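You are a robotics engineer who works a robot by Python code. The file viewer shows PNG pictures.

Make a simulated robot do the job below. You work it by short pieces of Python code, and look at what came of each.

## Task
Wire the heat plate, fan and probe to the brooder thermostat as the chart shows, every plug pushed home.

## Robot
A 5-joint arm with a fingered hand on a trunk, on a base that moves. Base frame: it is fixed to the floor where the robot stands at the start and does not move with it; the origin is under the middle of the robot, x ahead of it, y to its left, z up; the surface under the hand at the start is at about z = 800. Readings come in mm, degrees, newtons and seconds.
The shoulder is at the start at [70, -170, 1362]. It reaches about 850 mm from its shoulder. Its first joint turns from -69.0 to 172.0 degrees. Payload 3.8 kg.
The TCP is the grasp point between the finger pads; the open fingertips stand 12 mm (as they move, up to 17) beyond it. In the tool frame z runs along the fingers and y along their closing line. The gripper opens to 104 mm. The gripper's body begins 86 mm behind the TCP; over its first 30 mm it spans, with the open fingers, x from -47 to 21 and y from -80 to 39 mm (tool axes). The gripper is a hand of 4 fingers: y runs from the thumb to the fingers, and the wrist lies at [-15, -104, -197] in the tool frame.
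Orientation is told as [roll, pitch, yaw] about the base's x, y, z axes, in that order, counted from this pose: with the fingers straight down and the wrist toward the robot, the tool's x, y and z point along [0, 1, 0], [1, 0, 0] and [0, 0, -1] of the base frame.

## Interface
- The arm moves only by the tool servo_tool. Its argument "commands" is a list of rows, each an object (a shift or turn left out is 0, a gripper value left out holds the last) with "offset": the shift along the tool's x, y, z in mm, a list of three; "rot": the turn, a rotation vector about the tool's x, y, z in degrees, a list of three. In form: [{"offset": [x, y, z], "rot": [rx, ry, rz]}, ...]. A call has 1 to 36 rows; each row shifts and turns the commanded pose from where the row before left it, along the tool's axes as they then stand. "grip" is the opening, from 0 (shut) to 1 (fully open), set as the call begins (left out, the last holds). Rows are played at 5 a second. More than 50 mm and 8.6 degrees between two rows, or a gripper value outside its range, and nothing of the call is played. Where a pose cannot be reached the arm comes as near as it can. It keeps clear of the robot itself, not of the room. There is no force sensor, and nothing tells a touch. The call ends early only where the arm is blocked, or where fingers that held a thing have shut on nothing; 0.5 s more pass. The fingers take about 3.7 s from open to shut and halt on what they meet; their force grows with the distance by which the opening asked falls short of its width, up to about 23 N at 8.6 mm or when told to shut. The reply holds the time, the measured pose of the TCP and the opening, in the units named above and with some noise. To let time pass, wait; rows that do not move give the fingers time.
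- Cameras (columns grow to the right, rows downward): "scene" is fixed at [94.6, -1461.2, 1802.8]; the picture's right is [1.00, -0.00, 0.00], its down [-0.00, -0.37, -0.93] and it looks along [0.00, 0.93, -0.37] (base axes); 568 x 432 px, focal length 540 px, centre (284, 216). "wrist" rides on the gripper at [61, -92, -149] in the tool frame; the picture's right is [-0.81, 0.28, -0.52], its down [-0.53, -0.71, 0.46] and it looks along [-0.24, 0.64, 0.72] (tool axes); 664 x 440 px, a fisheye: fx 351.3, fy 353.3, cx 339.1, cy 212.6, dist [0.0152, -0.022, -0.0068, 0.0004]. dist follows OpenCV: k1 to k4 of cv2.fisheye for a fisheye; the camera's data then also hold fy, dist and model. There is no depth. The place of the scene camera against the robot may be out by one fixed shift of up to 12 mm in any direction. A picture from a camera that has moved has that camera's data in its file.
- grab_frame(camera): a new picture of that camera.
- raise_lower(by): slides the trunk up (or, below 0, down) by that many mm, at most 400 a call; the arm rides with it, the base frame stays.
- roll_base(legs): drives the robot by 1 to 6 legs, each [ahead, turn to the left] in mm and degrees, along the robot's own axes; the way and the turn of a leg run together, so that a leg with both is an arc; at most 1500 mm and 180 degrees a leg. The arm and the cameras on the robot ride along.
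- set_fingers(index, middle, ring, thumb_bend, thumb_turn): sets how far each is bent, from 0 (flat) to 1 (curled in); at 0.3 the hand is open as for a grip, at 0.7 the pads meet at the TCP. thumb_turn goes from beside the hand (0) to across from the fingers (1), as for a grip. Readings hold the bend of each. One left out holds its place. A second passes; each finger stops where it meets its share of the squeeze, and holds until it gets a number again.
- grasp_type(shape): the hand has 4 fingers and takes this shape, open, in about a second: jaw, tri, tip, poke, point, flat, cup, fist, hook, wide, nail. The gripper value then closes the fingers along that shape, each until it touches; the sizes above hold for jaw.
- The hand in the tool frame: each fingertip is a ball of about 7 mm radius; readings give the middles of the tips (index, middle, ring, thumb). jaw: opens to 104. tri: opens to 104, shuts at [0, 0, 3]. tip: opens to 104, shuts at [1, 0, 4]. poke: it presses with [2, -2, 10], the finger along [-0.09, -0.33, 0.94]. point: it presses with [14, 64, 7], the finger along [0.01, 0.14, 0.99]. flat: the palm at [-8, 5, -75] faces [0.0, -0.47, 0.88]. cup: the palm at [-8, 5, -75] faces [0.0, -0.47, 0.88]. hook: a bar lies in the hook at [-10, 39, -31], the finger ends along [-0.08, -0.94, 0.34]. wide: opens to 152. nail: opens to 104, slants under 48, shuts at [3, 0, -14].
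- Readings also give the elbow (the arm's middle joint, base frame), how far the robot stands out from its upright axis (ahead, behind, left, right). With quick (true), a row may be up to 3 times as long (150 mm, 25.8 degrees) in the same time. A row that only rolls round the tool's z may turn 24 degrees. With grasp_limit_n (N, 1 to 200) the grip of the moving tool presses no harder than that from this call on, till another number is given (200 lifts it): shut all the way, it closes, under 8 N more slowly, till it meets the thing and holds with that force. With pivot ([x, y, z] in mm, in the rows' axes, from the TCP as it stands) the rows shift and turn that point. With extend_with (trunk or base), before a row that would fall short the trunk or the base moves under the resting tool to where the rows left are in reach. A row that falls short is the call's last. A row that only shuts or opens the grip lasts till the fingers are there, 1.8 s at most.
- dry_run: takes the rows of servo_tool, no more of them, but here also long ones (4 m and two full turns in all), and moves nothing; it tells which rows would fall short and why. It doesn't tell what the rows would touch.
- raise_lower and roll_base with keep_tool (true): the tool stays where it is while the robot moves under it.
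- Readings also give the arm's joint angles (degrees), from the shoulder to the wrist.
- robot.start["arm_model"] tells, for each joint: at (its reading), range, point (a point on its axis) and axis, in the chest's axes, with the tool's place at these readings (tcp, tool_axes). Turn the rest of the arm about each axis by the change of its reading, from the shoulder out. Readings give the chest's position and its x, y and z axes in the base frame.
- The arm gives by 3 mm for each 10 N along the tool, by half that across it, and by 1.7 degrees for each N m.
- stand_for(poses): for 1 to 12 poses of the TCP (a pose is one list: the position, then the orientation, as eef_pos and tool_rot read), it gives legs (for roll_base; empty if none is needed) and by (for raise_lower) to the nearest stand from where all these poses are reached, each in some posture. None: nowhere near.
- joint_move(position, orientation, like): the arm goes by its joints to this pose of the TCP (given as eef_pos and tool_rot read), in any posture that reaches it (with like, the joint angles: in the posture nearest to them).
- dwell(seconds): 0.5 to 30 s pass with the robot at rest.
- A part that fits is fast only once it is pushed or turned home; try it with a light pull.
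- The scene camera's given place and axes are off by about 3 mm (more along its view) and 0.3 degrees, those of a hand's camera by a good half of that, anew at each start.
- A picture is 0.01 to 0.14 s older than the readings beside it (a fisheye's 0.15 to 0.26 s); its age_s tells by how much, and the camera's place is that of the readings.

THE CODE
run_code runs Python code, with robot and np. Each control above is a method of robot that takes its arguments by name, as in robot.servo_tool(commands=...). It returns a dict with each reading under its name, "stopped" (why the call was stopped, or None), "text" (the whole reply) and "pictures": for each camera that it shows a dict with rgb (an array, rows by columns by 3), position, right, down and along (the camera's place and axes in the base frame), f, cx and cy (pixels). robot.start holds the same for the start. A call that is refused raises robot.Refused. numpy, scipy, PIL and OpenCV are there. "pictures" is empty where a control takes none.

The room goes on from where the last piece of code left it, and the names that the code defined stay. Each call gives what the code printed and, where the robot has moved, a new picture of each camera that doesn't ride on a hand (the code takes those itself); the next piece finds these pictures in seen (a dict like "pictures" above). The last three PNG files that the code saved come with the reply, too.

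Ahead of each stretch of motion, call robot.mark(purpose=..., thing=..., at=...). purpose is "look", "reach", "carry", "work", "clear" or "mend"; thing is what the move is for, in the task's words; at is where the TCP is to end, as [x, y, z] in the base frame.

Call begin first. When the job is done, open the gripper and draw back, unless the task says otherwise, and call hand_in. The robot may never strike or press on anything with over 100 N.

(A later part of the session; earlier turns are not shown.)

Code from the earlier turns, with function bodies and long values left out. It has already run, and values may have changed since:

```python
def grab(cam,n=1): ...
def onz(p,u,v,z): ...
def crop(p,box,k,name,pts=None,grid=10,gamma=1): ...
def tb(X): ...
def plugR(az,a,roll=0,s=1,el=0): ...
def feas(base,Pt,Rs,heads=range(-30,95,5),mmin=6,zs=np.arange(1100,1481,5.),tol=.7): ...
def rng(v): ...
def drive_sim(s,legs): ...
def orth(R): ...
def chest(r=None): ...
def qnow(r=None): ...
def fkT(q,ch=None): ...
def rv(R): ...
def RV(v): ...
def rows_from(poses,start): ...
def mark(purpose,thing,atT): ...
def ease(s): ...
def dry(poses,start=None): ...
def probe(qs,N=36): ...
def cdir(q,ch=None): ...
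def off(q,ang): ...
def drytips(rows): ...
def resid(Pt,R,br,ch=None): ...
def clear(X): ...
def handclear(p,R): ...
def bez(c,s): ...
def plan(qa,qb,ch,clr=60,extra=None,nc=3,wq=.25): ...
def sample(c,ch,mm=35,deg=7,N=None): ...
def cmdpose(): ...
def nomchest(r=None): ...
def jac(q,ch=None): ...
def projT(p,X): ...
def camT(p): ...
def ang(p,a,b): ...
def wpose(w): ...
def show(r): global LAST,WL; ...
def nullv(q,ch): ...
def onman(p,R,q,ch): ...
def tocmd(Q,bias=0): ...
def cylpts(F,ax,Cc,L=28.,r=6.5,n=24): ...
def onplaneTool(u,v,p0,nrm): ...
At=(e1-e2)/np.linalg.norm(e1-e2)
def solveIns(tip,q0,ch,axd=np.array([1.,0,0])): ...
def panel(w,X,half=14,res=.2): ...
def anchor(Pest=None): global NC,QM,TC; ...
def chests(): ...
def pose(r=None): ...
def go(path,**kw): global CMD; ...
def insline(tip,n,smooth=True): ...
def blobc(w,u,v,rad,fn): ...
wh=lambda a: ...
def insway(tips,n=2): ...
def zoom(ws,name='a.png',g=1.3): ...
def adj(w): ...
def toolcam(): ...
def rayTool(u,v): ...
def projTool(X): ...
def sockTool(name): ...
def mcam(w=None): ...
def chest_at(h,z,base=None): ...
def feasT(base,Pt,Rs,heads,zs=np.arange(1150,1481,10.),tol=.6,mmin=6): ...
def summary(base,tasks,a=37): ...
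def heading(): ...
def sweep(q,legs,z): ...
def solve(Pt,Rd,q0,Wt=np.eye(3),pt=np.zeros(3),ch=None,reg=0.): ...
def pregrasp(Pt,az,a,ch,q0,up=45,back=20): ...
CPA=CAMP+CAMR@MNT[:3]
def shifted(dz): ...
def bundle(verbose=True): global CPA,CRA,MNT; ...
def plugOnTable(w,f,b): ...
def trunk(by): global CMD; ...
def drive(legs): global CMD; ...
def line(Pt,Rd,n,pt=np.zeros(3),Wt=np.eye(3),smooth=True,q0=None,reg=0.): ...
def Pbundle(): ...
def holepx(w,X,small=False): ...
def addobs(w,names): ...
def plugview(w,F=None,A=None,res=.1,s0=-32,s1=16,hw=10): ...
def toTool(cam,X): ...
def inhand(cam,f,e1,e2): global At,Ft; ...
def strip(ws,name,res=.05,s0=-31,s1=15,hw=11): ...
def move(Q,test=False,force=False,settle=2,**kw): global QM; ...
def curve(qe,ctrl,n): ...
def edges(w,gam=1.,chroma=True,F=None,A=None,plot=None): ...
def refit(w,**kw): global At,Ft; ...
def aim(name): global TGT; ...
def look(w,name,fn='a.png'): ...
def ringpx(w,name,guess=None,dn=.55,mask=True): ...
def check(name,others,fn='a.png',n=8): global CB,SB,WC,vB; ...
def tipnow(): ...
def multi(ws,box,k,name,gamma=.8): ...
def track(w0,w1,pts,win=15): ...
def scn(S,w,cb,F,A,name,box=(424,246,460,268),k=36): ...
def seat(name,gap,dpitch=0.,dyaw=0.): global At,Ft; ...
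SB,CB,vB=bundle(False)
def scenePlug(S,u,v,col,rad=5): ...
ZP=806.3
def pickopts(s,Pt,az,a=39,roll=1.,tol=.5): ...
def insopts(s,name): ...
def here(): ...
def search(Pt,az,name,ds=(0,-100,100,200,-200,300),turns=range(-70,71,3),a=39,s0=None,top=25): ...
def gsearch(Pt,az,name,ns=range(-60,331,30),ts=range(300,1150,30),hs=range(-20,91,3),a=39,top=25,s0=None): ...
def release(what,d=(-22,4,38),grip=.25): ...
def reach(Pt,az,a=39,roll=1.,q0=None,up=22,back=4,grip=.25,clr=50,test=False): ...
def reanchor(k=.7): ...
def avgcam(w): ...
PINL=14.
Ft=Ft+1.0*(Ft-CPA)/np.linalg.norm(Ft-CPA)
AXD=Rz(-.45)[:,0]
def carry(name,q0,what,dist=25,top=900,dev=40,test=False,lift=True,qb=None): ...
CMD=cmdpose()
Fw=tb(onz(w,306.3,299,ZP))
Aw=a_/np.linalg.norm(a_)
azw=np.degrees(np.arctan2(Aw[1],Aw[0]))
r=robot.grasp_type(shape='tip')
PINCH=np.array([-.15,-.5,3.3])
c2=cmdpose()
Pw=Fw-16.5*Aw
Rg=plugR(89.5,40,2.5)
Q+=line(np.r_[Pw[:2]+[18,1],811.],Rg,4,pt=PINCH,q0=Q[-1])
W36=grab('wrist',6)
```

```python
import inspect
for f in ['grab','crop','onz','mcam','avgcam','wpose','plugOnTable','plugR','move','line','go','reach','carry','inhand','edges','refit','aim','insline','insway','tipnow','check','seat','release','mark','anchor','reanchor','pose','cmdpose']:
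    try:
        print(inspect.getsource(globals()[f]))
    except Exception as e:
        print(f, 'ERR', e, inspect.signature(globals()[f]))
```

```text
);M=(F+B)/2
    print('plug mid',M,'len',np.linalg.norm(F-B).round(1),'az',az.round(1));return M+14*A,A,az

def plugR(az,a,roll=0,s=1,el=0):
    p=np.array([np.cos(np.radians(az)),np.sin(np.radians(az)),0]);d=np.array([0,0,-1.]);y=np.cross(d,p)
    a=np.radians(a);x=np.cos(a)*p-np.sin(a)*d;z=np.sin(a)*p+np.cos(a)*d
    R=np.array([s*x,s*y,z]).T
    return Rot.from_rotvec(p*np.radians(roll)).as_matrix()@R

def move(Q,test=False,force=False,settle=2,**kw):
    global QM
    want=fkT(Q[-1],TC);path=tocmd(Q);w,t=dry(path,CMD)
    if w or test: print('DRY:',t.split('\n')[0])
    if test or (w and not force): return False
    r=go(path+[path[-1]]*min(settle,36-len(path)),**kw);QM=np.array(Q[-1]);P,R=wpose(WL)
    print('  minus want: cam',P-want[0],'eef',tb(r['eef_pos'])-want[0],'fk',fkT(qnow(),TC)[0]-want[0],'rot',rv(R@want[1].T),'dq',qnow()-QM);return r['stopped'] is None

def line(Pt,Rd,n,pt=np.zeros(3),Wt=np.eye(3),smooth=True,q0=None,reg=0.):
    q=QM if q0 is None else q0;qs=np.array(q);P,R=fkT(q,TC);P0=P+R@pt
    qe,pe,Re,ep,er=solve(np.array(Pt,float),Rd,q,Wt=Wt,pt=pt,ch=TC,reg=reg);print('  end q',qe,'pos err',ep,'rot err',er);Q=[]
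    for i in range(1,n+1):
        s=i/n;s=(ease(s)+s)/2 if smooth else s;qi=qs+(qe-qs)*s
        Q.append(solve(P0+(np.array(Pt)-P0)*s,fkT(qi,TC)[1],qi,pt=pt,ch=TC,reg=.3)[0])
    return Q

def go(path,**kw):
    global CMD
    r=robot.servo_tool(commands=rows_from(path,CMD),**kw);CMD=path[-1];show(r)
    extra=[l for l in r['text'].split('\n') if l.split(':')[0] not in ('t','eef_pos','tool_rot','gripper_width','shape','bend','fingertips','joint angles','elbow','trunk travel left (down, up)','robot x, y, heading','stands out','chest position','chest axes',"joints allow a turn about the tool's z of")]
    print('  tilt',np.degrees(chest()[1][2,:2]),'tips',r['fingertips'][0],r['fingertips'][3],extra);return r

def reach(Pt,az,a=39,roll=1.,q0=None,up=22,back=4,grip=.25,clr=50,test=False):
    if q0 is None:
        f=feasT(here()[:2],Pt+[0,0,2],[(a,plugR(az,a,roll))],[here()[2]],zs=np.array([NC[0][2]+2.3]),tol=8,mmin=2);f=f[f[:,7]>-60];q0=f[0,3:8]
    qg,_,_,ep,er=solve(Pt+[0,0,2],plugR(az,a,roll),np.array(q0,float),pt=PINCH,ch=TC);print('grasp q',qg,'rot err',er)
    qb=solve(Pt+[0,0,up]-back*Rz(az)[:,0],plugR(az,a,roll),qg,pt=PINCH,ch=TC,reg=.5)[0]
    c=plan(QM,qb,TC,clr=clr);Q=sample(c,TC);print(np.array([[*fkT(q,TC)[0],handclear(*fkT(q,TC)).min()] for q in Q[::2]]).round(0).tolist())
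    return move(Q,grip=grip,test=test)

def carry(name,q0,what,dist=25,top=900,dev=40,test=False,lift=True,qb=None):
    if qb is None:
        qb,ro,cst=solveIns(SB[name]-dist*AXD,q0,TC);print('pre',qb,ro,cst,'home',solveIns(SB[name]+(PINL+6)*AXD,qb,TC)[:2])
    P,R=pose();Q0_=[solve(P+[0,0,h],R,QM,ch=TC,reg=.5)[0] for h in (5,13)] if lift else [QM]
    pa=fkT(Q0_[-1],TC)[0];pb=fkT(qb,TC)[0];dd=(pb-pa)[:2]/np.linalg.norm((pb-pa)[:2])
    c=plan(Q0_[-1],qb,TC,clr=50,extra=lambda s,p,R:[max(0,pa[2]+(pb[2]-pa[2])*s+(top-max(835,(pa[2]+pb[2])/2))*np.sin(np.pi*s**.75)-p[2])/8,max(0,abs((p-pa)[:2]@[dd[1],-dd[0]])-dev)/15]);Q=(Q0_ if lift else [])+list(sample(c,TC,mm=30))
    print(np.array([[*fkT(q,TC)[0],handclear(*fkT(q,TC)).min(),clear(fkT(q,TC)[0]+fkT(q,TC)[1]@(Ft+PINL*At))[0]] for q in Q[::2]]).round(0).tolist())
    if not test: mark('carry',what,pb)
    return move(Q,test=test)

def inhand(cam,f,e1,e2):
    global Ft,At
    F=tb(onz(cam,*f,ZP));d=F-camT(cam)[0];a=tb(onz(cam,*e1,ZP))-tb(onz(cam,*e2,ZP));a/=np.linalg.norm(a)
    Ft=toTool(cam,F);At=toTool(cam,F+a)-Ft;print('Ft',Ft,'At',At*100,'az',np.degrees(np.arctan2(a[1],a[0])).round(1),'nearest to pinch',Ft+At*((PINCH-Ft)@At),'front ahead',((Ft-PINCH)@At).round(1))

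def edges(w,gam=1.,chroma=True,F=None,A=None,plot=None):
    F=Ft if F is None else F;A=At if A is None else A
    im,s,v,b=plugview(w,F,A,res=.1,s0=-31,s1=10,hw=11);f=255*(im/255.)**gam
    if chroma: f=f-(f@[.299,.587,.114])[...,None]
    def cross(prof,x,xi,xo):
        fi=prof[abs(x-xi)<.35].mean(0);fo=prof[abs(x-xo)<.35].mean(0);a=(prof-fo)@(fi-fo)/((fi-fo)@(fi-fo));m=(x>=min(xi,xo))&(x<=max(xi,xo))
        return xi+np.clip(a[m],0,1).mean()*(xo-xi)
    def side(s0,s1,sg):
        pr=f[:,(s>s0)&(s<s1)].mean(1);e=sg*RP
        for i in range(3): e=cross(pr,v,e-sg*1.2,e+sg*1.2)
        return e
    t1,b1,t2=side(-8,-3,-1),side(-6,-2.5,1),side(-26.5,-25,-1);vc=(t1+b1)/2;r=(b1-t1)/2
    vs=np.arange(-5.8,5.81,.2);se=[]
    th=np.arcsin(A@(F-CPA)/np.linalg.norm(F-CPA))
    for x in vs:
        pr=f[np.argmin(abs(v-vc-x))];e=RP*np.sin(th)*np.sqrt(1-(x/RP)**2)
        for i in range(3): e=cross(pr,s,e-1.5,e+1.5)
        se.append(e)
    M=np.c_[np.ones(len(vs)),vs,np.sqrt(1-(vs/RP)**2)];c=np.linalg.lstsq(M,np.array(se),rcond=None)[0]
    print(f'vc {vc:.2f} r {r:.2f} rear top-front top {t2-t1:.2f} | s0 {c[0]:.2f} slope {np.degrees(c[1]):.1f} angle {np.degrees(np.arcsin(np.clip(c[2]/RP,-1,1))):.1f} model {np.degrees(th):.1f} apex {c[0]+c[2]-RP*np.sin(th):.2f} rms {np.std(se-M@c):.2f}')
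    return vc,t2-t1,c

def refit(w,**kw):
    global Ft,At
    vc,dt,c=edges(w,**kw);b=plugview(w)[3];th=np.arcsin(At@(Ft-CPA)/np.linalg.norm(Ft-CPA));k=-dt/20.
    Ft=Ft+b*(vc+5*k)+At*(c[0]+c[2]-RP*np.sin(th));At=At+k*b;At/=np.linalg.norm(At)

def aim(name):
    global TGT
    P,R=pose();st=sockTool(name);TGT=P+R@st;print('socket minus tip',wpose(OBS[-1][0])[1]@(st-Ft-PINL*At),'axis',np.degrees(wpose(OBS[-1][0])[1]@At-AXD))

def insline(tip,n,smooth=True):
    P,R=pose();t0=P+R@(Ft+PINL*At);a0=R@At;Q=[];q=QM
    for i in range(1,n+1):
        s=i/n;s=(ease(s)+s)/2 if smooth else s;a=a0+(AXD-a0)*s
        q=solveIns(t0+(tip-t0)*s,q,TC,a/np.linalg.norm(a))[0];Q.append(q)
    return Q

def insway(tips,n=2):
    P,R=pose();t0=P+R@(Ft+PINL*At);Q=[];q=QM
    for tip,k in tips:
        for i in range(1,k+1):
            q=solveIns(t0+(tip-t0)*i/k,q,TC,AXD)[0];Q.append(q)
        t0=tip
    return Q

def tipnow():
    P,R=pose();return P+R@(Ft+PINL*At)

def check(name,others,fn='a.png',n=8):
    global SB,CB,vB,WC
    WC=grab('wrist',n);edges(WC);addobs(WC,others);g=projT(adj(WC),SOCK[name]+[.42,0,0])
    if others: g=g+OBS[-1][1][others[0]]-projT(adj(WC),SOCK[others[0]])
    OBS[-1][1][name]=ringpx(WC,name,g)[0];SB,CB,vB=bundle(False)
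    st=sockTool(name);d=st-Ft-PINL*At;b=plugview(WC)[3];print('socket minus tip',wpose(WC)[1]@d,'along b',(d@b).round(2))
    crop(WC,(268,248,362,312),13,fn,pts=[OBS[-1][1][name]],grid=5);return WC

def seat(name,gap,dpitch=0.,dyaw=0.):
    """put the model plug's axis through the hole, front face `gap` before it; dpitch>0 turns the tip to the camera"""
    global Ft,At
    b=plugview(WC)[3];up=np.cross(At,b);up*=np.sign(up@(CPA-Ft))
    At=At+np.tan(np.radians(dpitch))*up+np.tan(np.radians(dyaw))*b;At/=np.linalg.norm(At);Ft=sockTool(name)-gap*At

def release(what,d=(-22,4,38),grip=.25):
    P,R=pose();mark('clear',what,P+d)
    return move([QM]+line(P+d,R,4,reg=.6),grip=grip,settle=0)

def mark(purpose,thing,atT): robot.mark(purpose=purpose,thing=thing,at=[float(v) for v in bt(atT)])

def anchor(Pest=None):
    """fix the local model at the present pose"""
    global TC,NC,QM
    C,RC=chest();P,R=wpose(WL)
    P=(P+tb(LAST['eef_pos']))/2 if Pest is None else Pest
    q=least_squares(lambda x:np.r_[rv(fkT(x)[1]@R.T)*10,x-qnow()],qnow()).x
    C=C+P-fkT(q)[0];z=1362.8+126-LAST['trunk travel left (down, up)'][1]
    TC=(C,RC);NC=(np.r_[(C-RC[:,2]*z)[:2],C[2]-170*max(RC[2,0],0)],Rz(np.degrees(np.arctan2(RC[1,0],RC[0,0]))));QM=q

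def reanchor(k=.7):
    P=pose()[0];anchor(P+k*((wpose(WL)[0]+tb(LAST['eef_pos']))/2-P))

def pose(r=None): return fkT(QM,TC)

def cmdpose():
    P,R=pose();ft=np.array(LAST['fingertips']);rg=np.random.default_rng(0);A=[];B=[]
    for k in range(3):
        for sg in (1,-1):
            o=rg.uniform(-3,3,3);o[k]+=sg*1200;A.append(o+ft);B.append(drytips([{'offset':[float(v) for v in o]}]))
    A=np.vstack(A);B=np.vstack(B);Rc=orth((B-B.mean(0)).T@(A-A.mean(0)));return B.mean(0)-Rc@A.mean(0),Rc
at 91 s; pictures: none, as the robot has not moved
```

```python
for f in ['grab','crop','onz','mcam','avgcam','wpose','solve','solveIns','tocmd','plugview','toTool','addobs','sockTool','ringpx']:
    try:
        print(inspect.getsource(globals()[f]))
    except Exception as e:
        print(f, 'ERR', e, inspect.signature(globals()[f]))
W37=grab('wrist',8)
crop(W37,(240,220,440,380),5,'a.png',grid=10)
crop(W37,(0,0,664,440),1.6,'b.png')
print(LAST['text'])
```

```text
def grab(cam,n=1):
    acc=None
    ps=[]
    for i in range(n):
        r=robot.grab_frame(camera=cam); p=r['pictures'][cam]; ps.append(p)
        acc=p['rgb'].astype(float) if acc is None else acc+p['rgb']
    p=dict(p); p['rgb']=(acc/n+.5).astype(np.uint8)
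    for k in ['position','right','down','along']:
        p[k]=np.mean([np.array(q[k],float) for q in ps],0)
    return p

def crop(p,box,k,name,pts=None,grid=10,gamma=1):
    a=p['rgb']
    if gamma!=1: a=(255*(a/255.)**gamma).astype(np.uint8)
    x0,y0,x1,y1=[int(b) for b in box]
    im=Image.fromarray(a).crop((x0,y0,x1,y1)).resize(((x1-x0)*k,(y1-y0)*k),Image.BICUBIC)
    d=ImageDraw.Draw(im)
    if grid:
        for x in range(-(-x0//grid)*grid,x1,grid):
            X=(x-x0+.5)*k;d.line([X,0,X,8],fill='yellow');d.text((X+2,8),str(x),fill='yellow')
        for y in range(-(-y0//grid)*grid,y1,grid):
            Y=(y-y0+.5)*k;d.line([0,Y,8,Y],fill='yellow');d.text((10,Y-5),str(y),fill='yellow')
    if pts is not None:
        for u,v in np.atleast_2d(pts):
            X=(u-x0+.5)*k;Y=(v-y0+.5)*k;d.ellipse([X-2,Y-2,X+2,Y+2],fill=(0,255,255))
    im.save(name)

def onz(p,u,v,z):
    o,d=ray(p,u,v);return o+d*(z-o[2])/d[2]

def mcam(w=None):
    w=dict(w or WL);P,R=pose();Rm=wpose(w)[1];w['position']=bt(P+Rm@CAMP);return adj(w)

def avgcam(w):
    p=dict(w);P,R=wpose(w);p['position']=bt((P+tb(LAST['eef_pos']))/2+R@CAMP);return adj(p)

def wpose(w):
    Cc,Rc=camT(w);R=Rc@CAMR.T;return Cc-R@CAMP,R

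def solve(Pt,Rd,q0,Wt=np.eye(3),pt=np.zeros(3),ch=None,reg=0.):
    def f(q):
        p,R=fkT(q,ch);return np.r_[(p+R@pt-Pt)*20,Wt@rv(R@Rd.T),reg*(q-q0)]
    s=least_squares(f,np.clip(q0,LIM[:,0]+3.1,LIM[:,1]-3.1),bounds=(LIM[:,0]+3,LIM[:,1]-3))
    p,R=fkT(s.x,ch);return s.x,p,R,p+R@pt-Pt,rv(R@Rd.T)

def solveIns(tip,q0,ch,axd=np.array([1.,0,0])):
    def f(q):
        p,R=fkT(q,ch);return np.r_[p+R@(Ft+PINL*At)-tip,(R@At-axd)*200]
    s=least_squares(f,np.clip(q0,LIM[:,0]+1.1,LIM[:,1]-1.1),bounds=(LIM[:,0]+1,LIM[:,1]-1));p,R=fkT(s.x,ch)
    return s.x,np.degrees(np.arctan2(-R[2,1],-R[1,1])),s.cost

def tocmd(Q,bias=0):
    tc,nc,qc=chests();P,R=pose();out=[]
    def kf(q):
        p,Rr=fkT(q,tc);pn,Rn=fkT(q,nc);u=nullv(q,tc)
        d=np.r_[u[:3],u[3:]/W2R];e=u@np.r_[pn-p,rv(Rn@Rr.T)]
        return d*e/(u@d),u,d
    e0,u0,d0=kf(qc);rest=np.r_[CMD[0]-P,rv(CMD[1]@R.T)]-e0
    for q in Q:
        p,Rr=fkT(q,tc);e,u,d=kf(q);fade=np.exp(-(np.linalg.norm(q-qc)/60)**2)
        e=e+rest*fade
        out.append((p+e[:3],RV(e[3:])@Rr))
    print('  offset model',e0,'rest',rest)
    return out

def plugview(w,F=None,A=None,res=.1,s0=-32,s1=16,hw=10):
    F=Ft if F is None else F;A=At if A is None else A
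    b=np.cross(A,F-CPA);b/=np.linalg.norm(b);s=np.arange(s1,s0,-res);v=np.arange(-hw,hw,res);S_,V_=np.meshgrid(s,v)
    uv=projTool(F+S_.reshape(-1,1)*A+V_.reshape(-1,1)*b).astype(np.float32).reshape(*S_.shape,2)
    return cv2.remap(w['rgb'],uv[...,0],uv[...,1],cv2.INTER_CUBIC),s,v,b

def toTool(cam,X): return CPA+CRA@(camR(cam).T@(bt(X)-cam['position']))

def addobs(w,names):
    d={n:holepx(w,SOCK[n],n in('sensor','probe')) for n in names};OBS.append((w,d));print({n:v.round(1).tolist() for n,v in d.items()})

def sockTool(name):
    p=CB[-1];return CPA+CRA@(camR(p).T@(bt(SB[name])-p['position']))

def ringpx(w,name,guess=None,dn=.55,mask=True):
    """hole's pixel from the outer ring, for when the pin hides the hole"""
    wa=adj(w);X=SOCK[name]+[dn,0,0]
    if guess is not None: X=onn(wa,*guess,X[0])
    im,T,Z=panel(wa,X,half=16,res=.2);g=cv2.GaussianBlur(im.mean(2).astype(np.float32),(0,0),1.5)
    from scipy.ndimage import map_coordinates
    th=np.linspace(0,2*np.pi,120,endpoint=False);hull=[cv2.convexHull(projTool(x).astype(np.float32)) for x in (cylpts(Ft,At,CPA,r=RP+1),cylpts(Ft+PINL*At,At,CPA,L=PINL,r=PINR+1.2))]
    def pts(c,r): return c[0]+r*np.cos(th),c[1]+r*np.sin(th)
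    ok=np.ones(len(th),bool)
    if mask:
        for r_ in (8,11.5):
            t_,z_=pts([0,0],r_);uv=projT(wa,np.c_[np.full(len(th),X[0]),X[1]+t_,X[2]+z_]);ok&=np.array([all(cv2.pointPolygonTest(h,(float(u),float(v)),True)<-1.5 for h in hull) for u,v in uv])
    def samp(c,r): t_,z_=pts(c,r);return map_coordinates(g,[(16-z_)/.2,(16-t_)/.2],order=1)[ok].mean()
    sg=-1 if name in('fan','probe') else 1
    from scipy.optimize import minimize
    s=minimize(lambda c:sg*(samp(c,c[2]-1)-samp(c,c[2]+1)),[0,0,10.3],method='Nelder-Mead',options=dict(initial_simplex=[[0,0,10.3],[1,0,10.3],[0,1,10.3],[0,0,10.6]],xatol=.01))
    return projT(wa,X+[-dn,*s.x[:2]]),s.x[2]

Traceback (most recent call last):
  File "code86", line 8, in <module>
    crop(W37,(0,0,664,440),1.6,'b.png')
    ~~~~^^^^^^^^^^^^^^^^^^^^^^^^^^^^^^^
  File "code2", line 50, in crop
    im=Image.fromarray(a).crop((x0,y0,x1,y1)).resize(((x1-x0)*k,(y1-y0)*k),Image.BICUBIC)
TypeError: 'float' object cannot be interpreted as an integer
at 91 s; pictures: a.png
```

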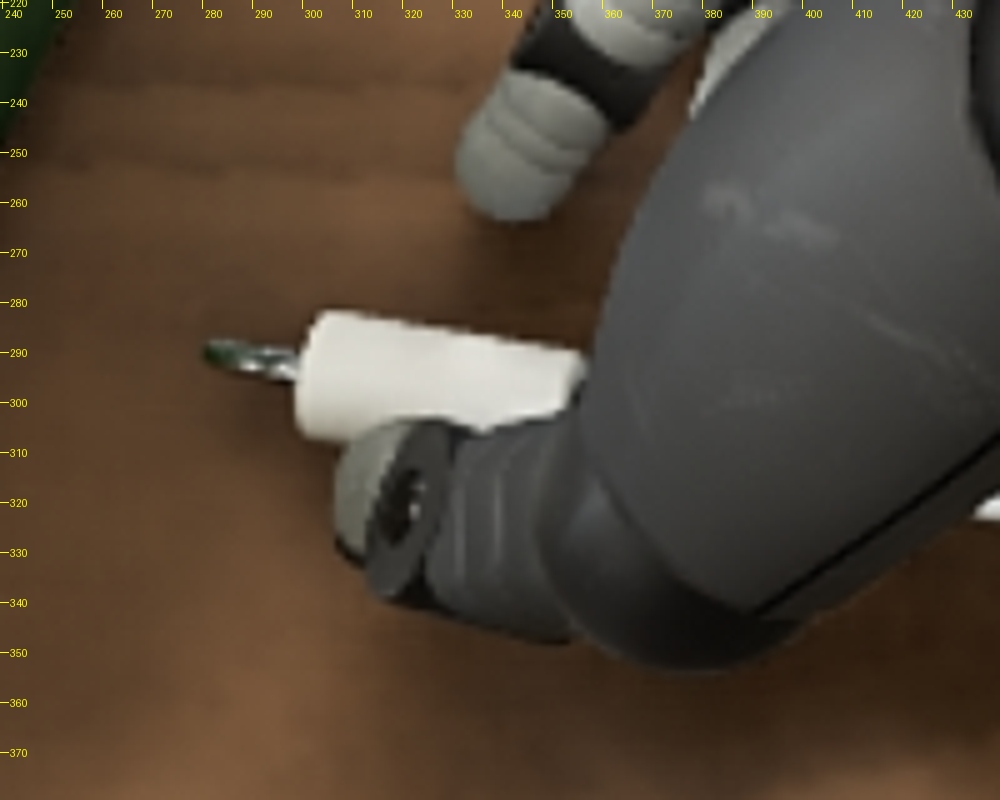

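```python
crop(W37,(0,0,664,440),2,'b.png',grid=50)
print(LAST['text'])
cam=mcam(W37)
Fw=tb(onz(cam,302.5,294.3,ZP))
a_=tb(onz(cam,304,281.3,ZP))-tb(onz(cam,355,289.5,ZP));a_/=np.linalg.norm(a_)
print(Fw,a_,np.degrees(np.arctan2(a_[1],a_[0])))
P,R=pose();print('pinch',P+R@PINCH,'target',Fw-16.5*a_)
print(R, QM)
print('tips table',[tb(t) for t in LAST['fingertips']])
print(wpose(W37))
S=grab('scene',4);crop(S,(0,0,568,432),2,'c.png',grid=50)
```

```text
t: 90.6
eef_pos: [532.0, 930.8, 813.4]
tool_rot: [39.5, 1.0, 9.2]
gripper_width: 28.4
shape: tip
bend: [0.59, 0.93, 0.95, 0.59, 1.0]
fingertips: [[-0.5, 20.2, 4.3], [-8.7, -3.4, -47.5], [-24.5, -7.3, -55.1], [0.4, -22.4, 3.3]]
joint angles: [11.5, 11.7, 0.0, 80.2, 0.0, -42.5, 69.4]
elbow: [312.8, 547.3, 970.9]
joints allow a turn about the tool's z of: [0.0, 0.0]
trunk travel left (down, up): [-742.0, 198.0]
robot x, y, heading: [23.4, 517.3, 61.7]
stands out: [633.0, 275.0, 309.0, 334.0]
chest position: [14.6, 500.1, 1291.4]
chest axes: [[0.4725, 0.8813, 0.0136], [-0.8813, 0.4725, -0.0003], [-0.0067, -0.0118, 0.9999]]
[697.42 823.61 806.3 ] [0.01 1.   0.  ] 89.43981792082091
pinch [705.92 807.56 811.  ] target [697.25 807.11 806.3 ]
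[[ 0.04  1.    0.01]
 [ 0.77 -0.04  0.63]
 [ 0.63 -0.02 -0.77]] [ 11.56  11.77  80.09 -42.68  69.49]
tips table [array([ 3.5, 19.9,  4.3]), array([ -9.2 ,  -1.61, -47.5 ]), array([-25.46,  -2.31, -55.1 ]), array([ -4.04, -22.04,   3.3 ])]
(array([704.42, 806.26, 814.54]), array([[ 0.04,  1.  ,  0.01],
       [ 0.77, -0.04,  0.64],
       [ 0.64, -0.02, -0.77]]))
at 91 s; pictures: b.png, c.png
```

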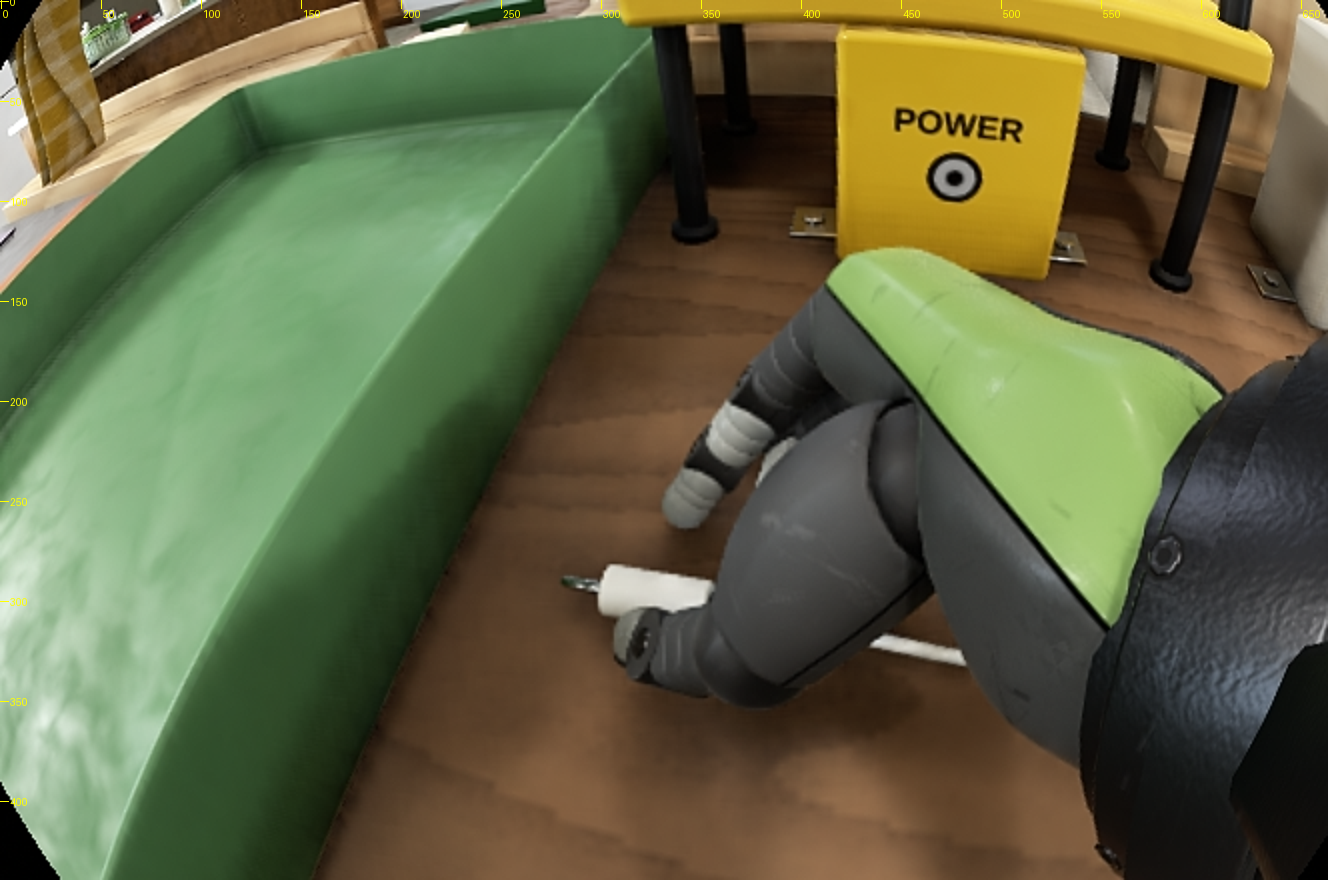

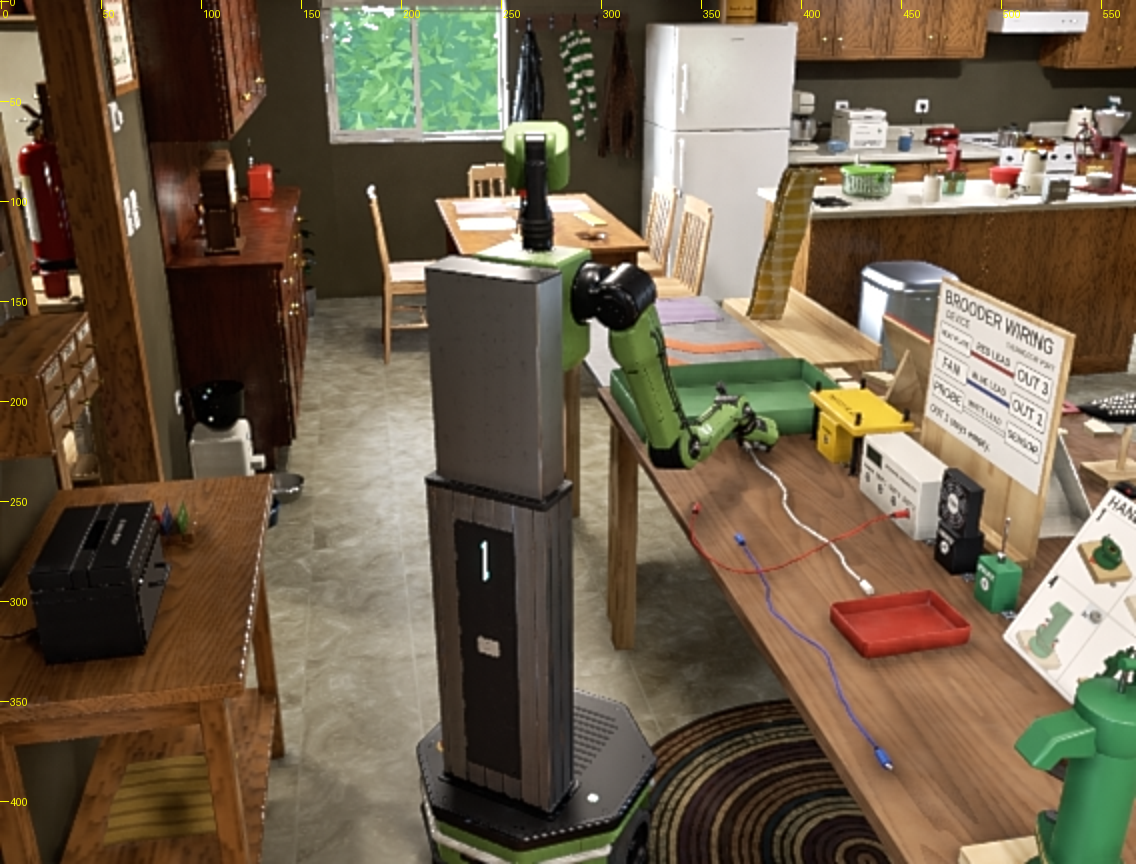

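```python
Pt=Fw-16.5*a_;Pt[2]=806.6
print(Pt)
Q=line(Pt,plugR(89,40,2),3,pt=PINCH)
move(Q)
W38=grab('wrist',8)
crop(W38,(260,220,420,360),6,'a.png',grid=10)
cam=mcam(W38);print(wpose(W38)[0],LAST['fingertips'])
```

```text
[697.25 807.11 806.6 ]
  end q [ 10.43  11.27  80.77 -42.03  69.43] pos err [-0.  0. -0.] rot err [-0.36 -0.66 -0.86]
  offset model [-0.35  0.31 -0.09 -0.01 -0.02 -0.02] rest [ 0.34 -0.17 -0.34  0.    0.05  0.02]
t 91.7 stop None tcpT [698.08 805.74 811.6 ] (read [0.81 1.24 0.8 ] ) w 29.2 q [ 10.6  11.3  81.  -42.   69.6] chestT [ 113.16  485.31 1290.5 ] trunk 198.0 hT 50.4
  tilt [ 0.81 -0.03] tips [0.1, 21.6, 3.8] [0.4, -22.4, 3.3] []
  minus want: cam [0.33 0.63 2.37] eef [1.14 1.88 3.18] fk [1.41 1.73 3.69] rot [ 0.34 -0.28 -0.02] dq [0.17 0.03 0.23 0.03 0.17]
[698.08 805.74 811.6 ] [[0.1, 21.6, 3.8], [-8.7, -3.4, -47.5], [-24.5, -7.3, -55.1], [0.4, -22.4, 3.3]]
at 92 s; pictures: scene, a.png
```

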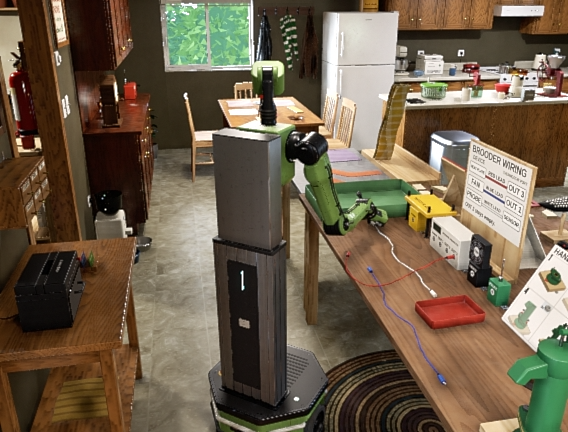

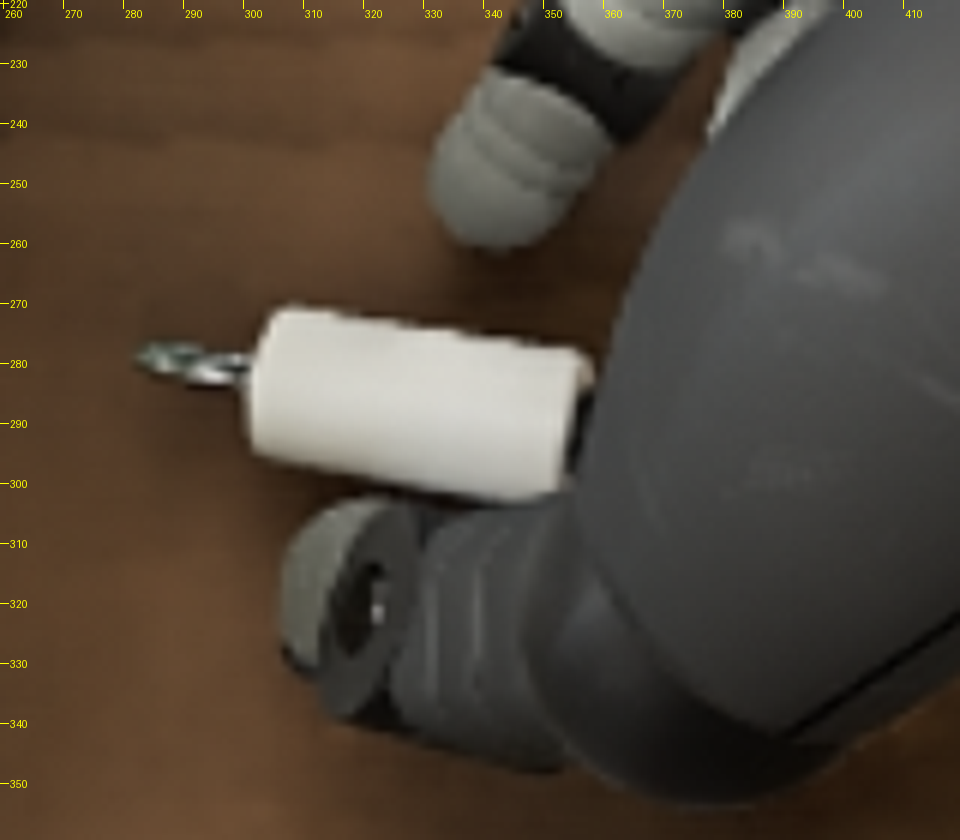

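```python
cam=avgcam(W38)
inhand(cam,(304.8,283),(308,270.5),(355,277.5))
print(projTool(np.array([[0.1,21.6,3.8],[.4,-22.4,3.3],PINCH])))
refit(W38,chroma=False);print(Ft,At,(Ft-PINCH)@At,Ft+At*((PINCH-Ft)@At))
crop(W38,(260,220,420,360),6,'a.png',grid=10,pts=projTool(np.vstack([[0.1,21.6,3.8],[.4,-22.4,3.3],PINCH,cylpts(Ft,At,CPA),Ft+PINL*At])))
```

```text
Ft [10.29 -3.33 16.15] At [76.54 -2.69 64.3 ] az 89.7 nearest to pinch [-2.21 -2.89  5.65] front ahead 16.3
[[344.27 248.21]
 [320.52 316.63]
 [333.96 280.77]]
vc -0.08 r 6.79 rear top-front top 0.04 | s0 -0.69 slope 1.0 angle 24.0 model 19.2 apex -0.15 rms 0.12
[10.2  -3.24 16.02] [ 0.77 -0.03  0.64] 16.169019736161733 [-2.19 -2.83  5.64]
at 92 s; pictures: a.png
```

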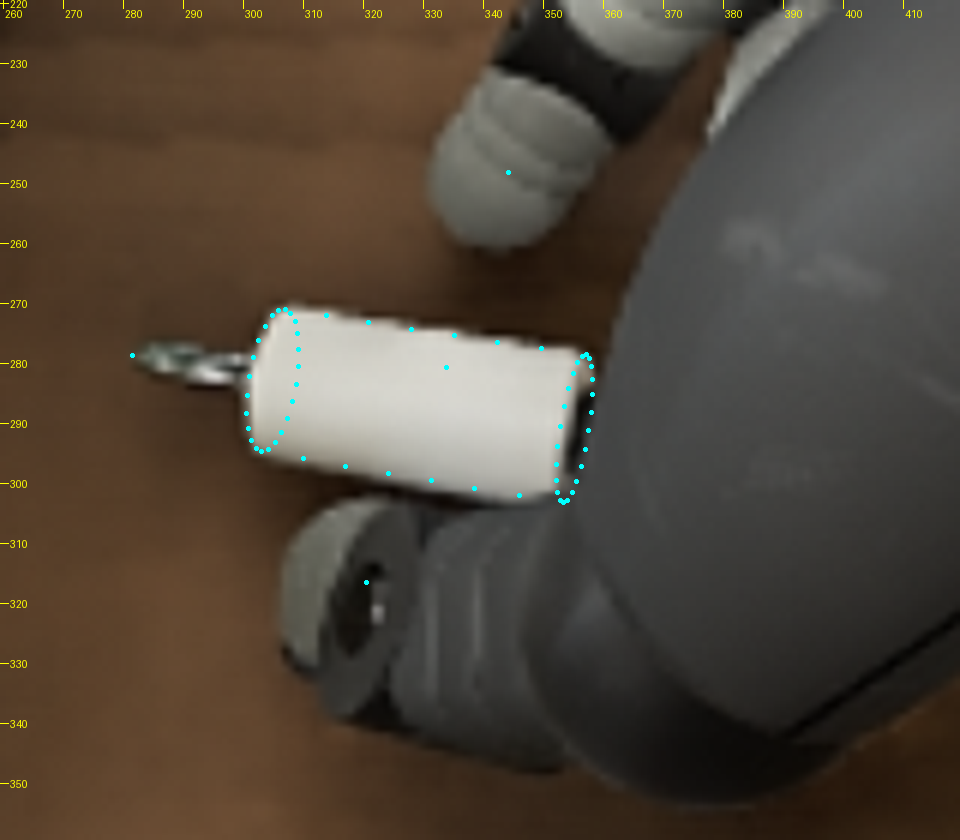

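```python
move([QM]*8,grip=0,grasp_limit_n=8,settle=0)
print(LAST['gripper_width'],LAST['bend'])
W39=grab('wrist',8)
crop(W39,(260,220,420,360),6,'a.png',grid=10,pts=projTool(np.vstack([LAST['fingertips'][0],LAST['fingertips'][3],PINCH,cylpts(Ft,At,CPA),Ft+PINL*At])))
```

```text
offset model [-0.25  0.22 -0.06 -0.01 -0.01 -0.02] rest [ 0.34 -0.17 -0.34  0.    0.05  0.02]
t 94.5 stop None tcpT [697.13 805.97 811.56] (read [-0.06  0.56 -0.36] ) w 10.7 q [ 10.6  11.2  81.  -42.1  69.6] chestT [ 113.27  485.39 1290.4 ] trunk 198.0 hT 50.41
  tilt [ 0.8  -0.03] tips [1.7, 10.5, 4.1] [0.5, -13.5, 2.0] []
  minus want: cam [-0.62  0.87  2.34] eef [-0.68  1.43  1.98] fk [0.53 2.17 3.26] rot [ 0.27 -0.1  -0.08] dq [ 0.17 -0.07  0.23 -0.07  0.17]
10.7 [0.67, 1.0, 1.0, 0.65, 1.0]
at 95 s; pictures: scene, a.png
```

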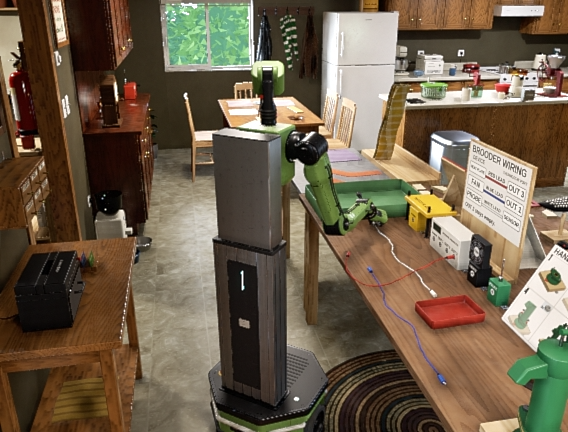

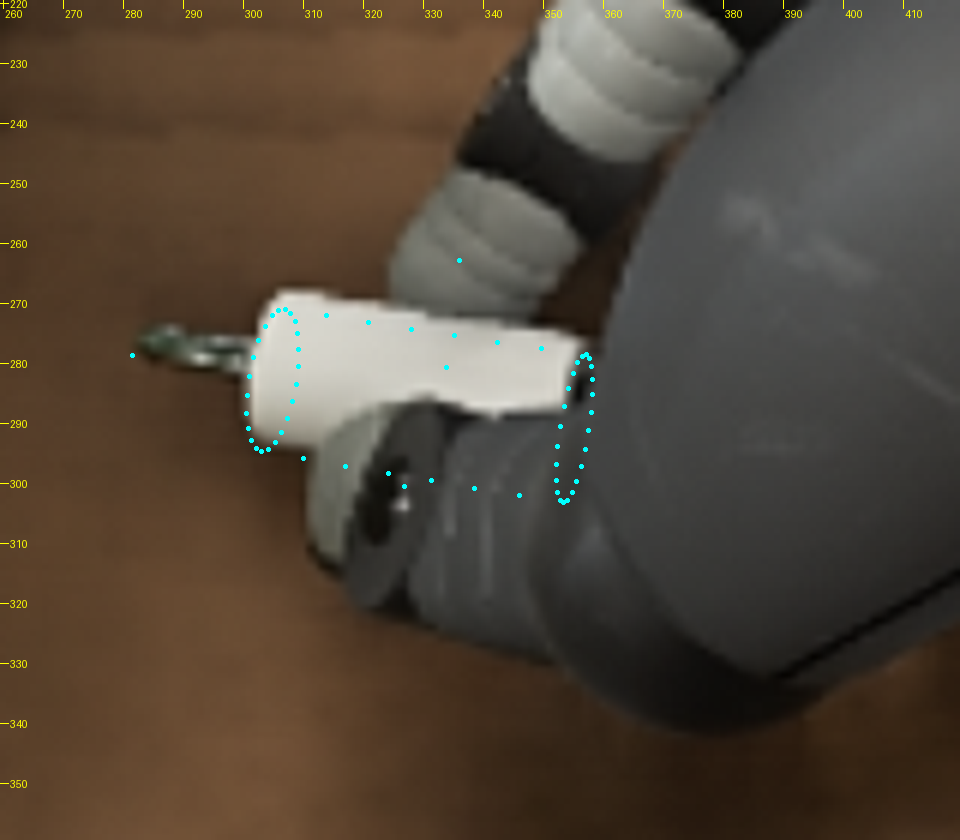

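```python
P,R=pose()
qb,ro,cst=solveIns(SB['sensor']-25*AXD,[8,36,84,-87,157],TC);print(qb,ro,cst)
mark('carry','white lead plug to thermostat SENSOR port',fkT(qb,TC)[0])
Q=[solve(P+[0,0,h],R,QM,ch=TC,reg=.5)[0] for h in (3,7,13,21,30)]
move(Q)
print(LAST['gripper_width'],LAST['bend'])
W40=grab('wrist',4)
crop(W40,(260,220,420,360),6,'a.png',grid=10,pts=projTool(np.vstack([LAST['fingertips'][0],LAST['fingertips'][3],PINCH,cylpts(Ft,At,CPA),Ft+PINL*At])))
```

```text
[  2.91  36.09  91.12 -90.17 161.58] 23.268577881473533 1.3235639031767453e-26
  offset model [-0.25  0.22 -0.06 -0.01 -0.01 -0.02] rest [ 0.34 -0.17 -0.34  0.    0.05  0.02]
t 96.0 stop None tcpT [696.59 804.5  837.79] (read [3.32 0.95 0.31] ) w 9.3 q [  9.8  12.   86.7 -46.1  69.9] chestT [ 113.75  485.7  1290.4 ] trunk 198.0 hT 50.4
  tilt [ 0.77 -0.02] tips [1.2, 10.9, 4.6] [0.5, -13.3, 3.0] []
  minus want: cam [-1.16 -0.6  -1.44] eef [ 2.16  0.34 -1.12] fk [ 0.46 -0.14 -0.42] rot [-0.23  0.15 -0.05] dq [ 0.11  0.02 -0.13 -0.14 -0.05]
9.3 [0.66, 0.99, 1.0, 0.66, 1.0]
at 96 s; pictures: scene, a.png
```

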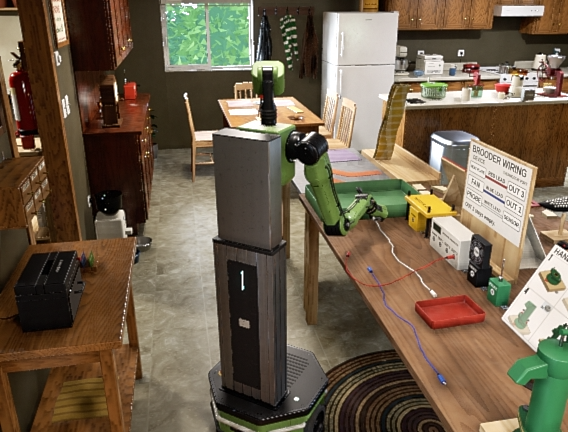

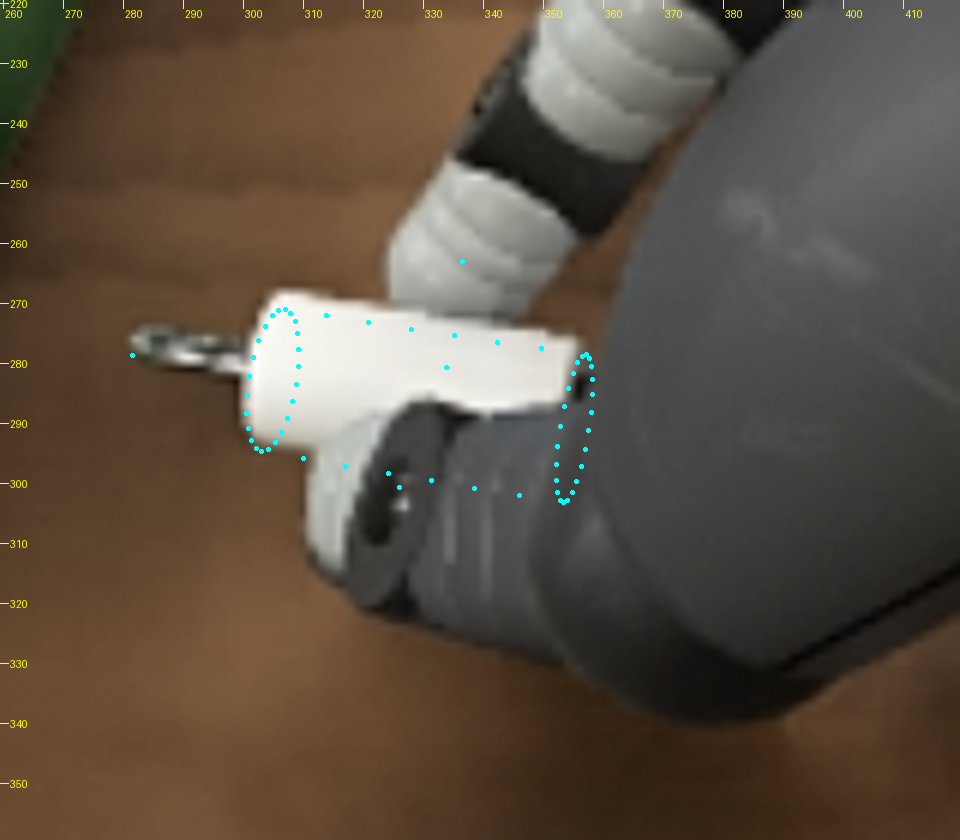

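```python
Ft=Ft+np.array([0,1.8,0]);refit(W39,chroma=False);print(Ft,At);refit(W40,chroma=False);refit(W40,chroma=False);print(Ft,At)
carry('sensor',[8,36,84,-87,157],'white lead plug to thermostat SENSOR port',dist=25,top=870,lift=False,test=True)
```

```text
vc 0.12 r 6.70 rear top-front top 0.18 | s0 0.28 slope 0.9 angle 22.0 model 19.1 apex 0.61 rms 0.11
[10.64 -1.53 16.44] [ 0.77 -0.02  0.64]
vc 0.11 r 6.78 rear top-front top 0.21 | s0 0.17 slope 1.1 angle 19.6 model 19.3 apex 0.20 rms 0.13
vc 0.04 r 6.76 rear top-front top -0.08 | s0 -0.04 slope 0.7 angle 19.6 model 19.3 apex -0.01 rms 0.14
[10.75 -1.64 16.61] [ 0.77 -0.01  0.64]
pre [  2.77  36.13  91.48 -90.15 160.77] 22.951856551213602 7.835581548772435e-25 home (array([  9.85,  36.51,  80.4 , -85.01, 156.38]), np.float64(22.558393740668773))
[[703.0, 801.0, 846.0, 30.0, 41.0], [732.0, 772.0, 872.0, 53.0, 68.0], [757.0, 735.0, 876.0, 54.0, 72.0], [772.0, 695.0, 873.0, 50.0, 67.0], [780.0, 650.0, 875.0, 52.0, 53.0], [782.0, 602.0, 880.0, 57.0, 46.0], [787.0, 555.0, 876.0, 52.0, 42.0], [798.0, 516.0, 854.0, 29.0, 25.0]]
  offset model [-0.3   0.26 -0.08 -0.01 -0.01 -0.02] rest [ 0.34 -0.17 -0.33  0.    0.05  0.02]
DRY: every row is in reach
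at 96 s; pictures: scene
```

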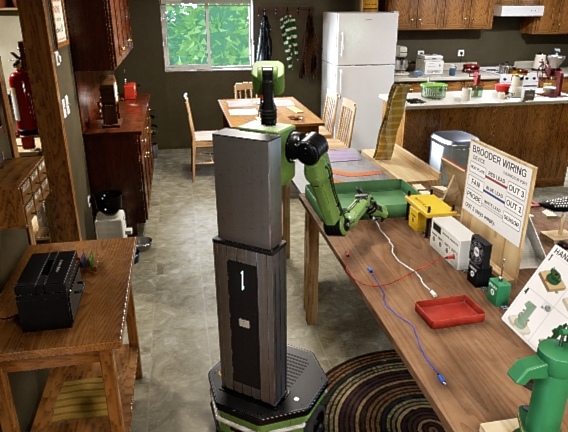

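```python
carry('sensor',[8,36,84,-87,157],'white lead plug to thermostat SENSOR port',dist=22,top=870,lift=False)
print(LAST['gripper_width'],LAST['bend'])
W41=grab('wrist',8)
crop(W41,(220,200,380,340),6,'a.png',grid=10,pts=np.vstack([projTool(np.vstack([LAST['fingertips'][0],LAST['fingertips'][3],PINCH,cylpts(Ft,At,CPA),Ft+PINL*At])),projT(adj(W41),SB['sensor'])]))
crop(W41,(0,0,664,440),2,'b.png',grid=50)
```

```text
pre [  3.23  36.16  90.78 -89.86 160.48] 22.890542962022472 5.432257212120808e-26 home (array([  9.85,  36.51,  80.4 , -85.01, 156.38]), np.float64(22.558393740668798))
[[703.0, 802.0, 846.0, 30.0, 41.0], [731.0, 782.0, 872.0, 53.0, 68.0], [749.0, 756.0, 876.0, 55.0, 72.0], [759.0, 726.0, 873.0, 51.0, 68.0], [765.0, 686.0, 873.0, 50.0, 66.0], [770.0, 637.0, 877.0, 55.0, 60.0], [779.0, 583.0, 879.0, 56.0, 47.0], [795.0, 531.0, 863.0, 38.0, 29.0], [803.0, 509.0, 848.0, 23.0, 20.0]]
  offset model [-0.3   0.26 -0.08 -0.01 -0.01 -0.02] rest [ 0.34 -0.17 -0.33  0.    0.05  0.02]
t 99.9 stop None tcpT [802.19 509.49 846.67] (read [0.73 0.37 0.23] ) w 8.9 q [  3.4  36.1  90.6 -90.  160.4] chestT [ 113.98  485.35 1292.2 ] trunk 198.0 hT 50.41
  tilt [ 0.78 -0.01] tips [1.2, 10.9, 4.6] [2.1, -13.2, 2.7] []
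  minus want: cam [-1.16  0.91 -1.64] eef [-0.43  1.28 -1.41] fk [ 0.16  0.04 -0.24] rot [ 0.02  0.18 -0.05] dq [ 0.17 -0.06 -0.18 -0.14 -0.08]
8.9 [0.66, 0.98, 0.99, 0.66, 1.0]
at 100 s; pictures: scene, a.png, b.png
```

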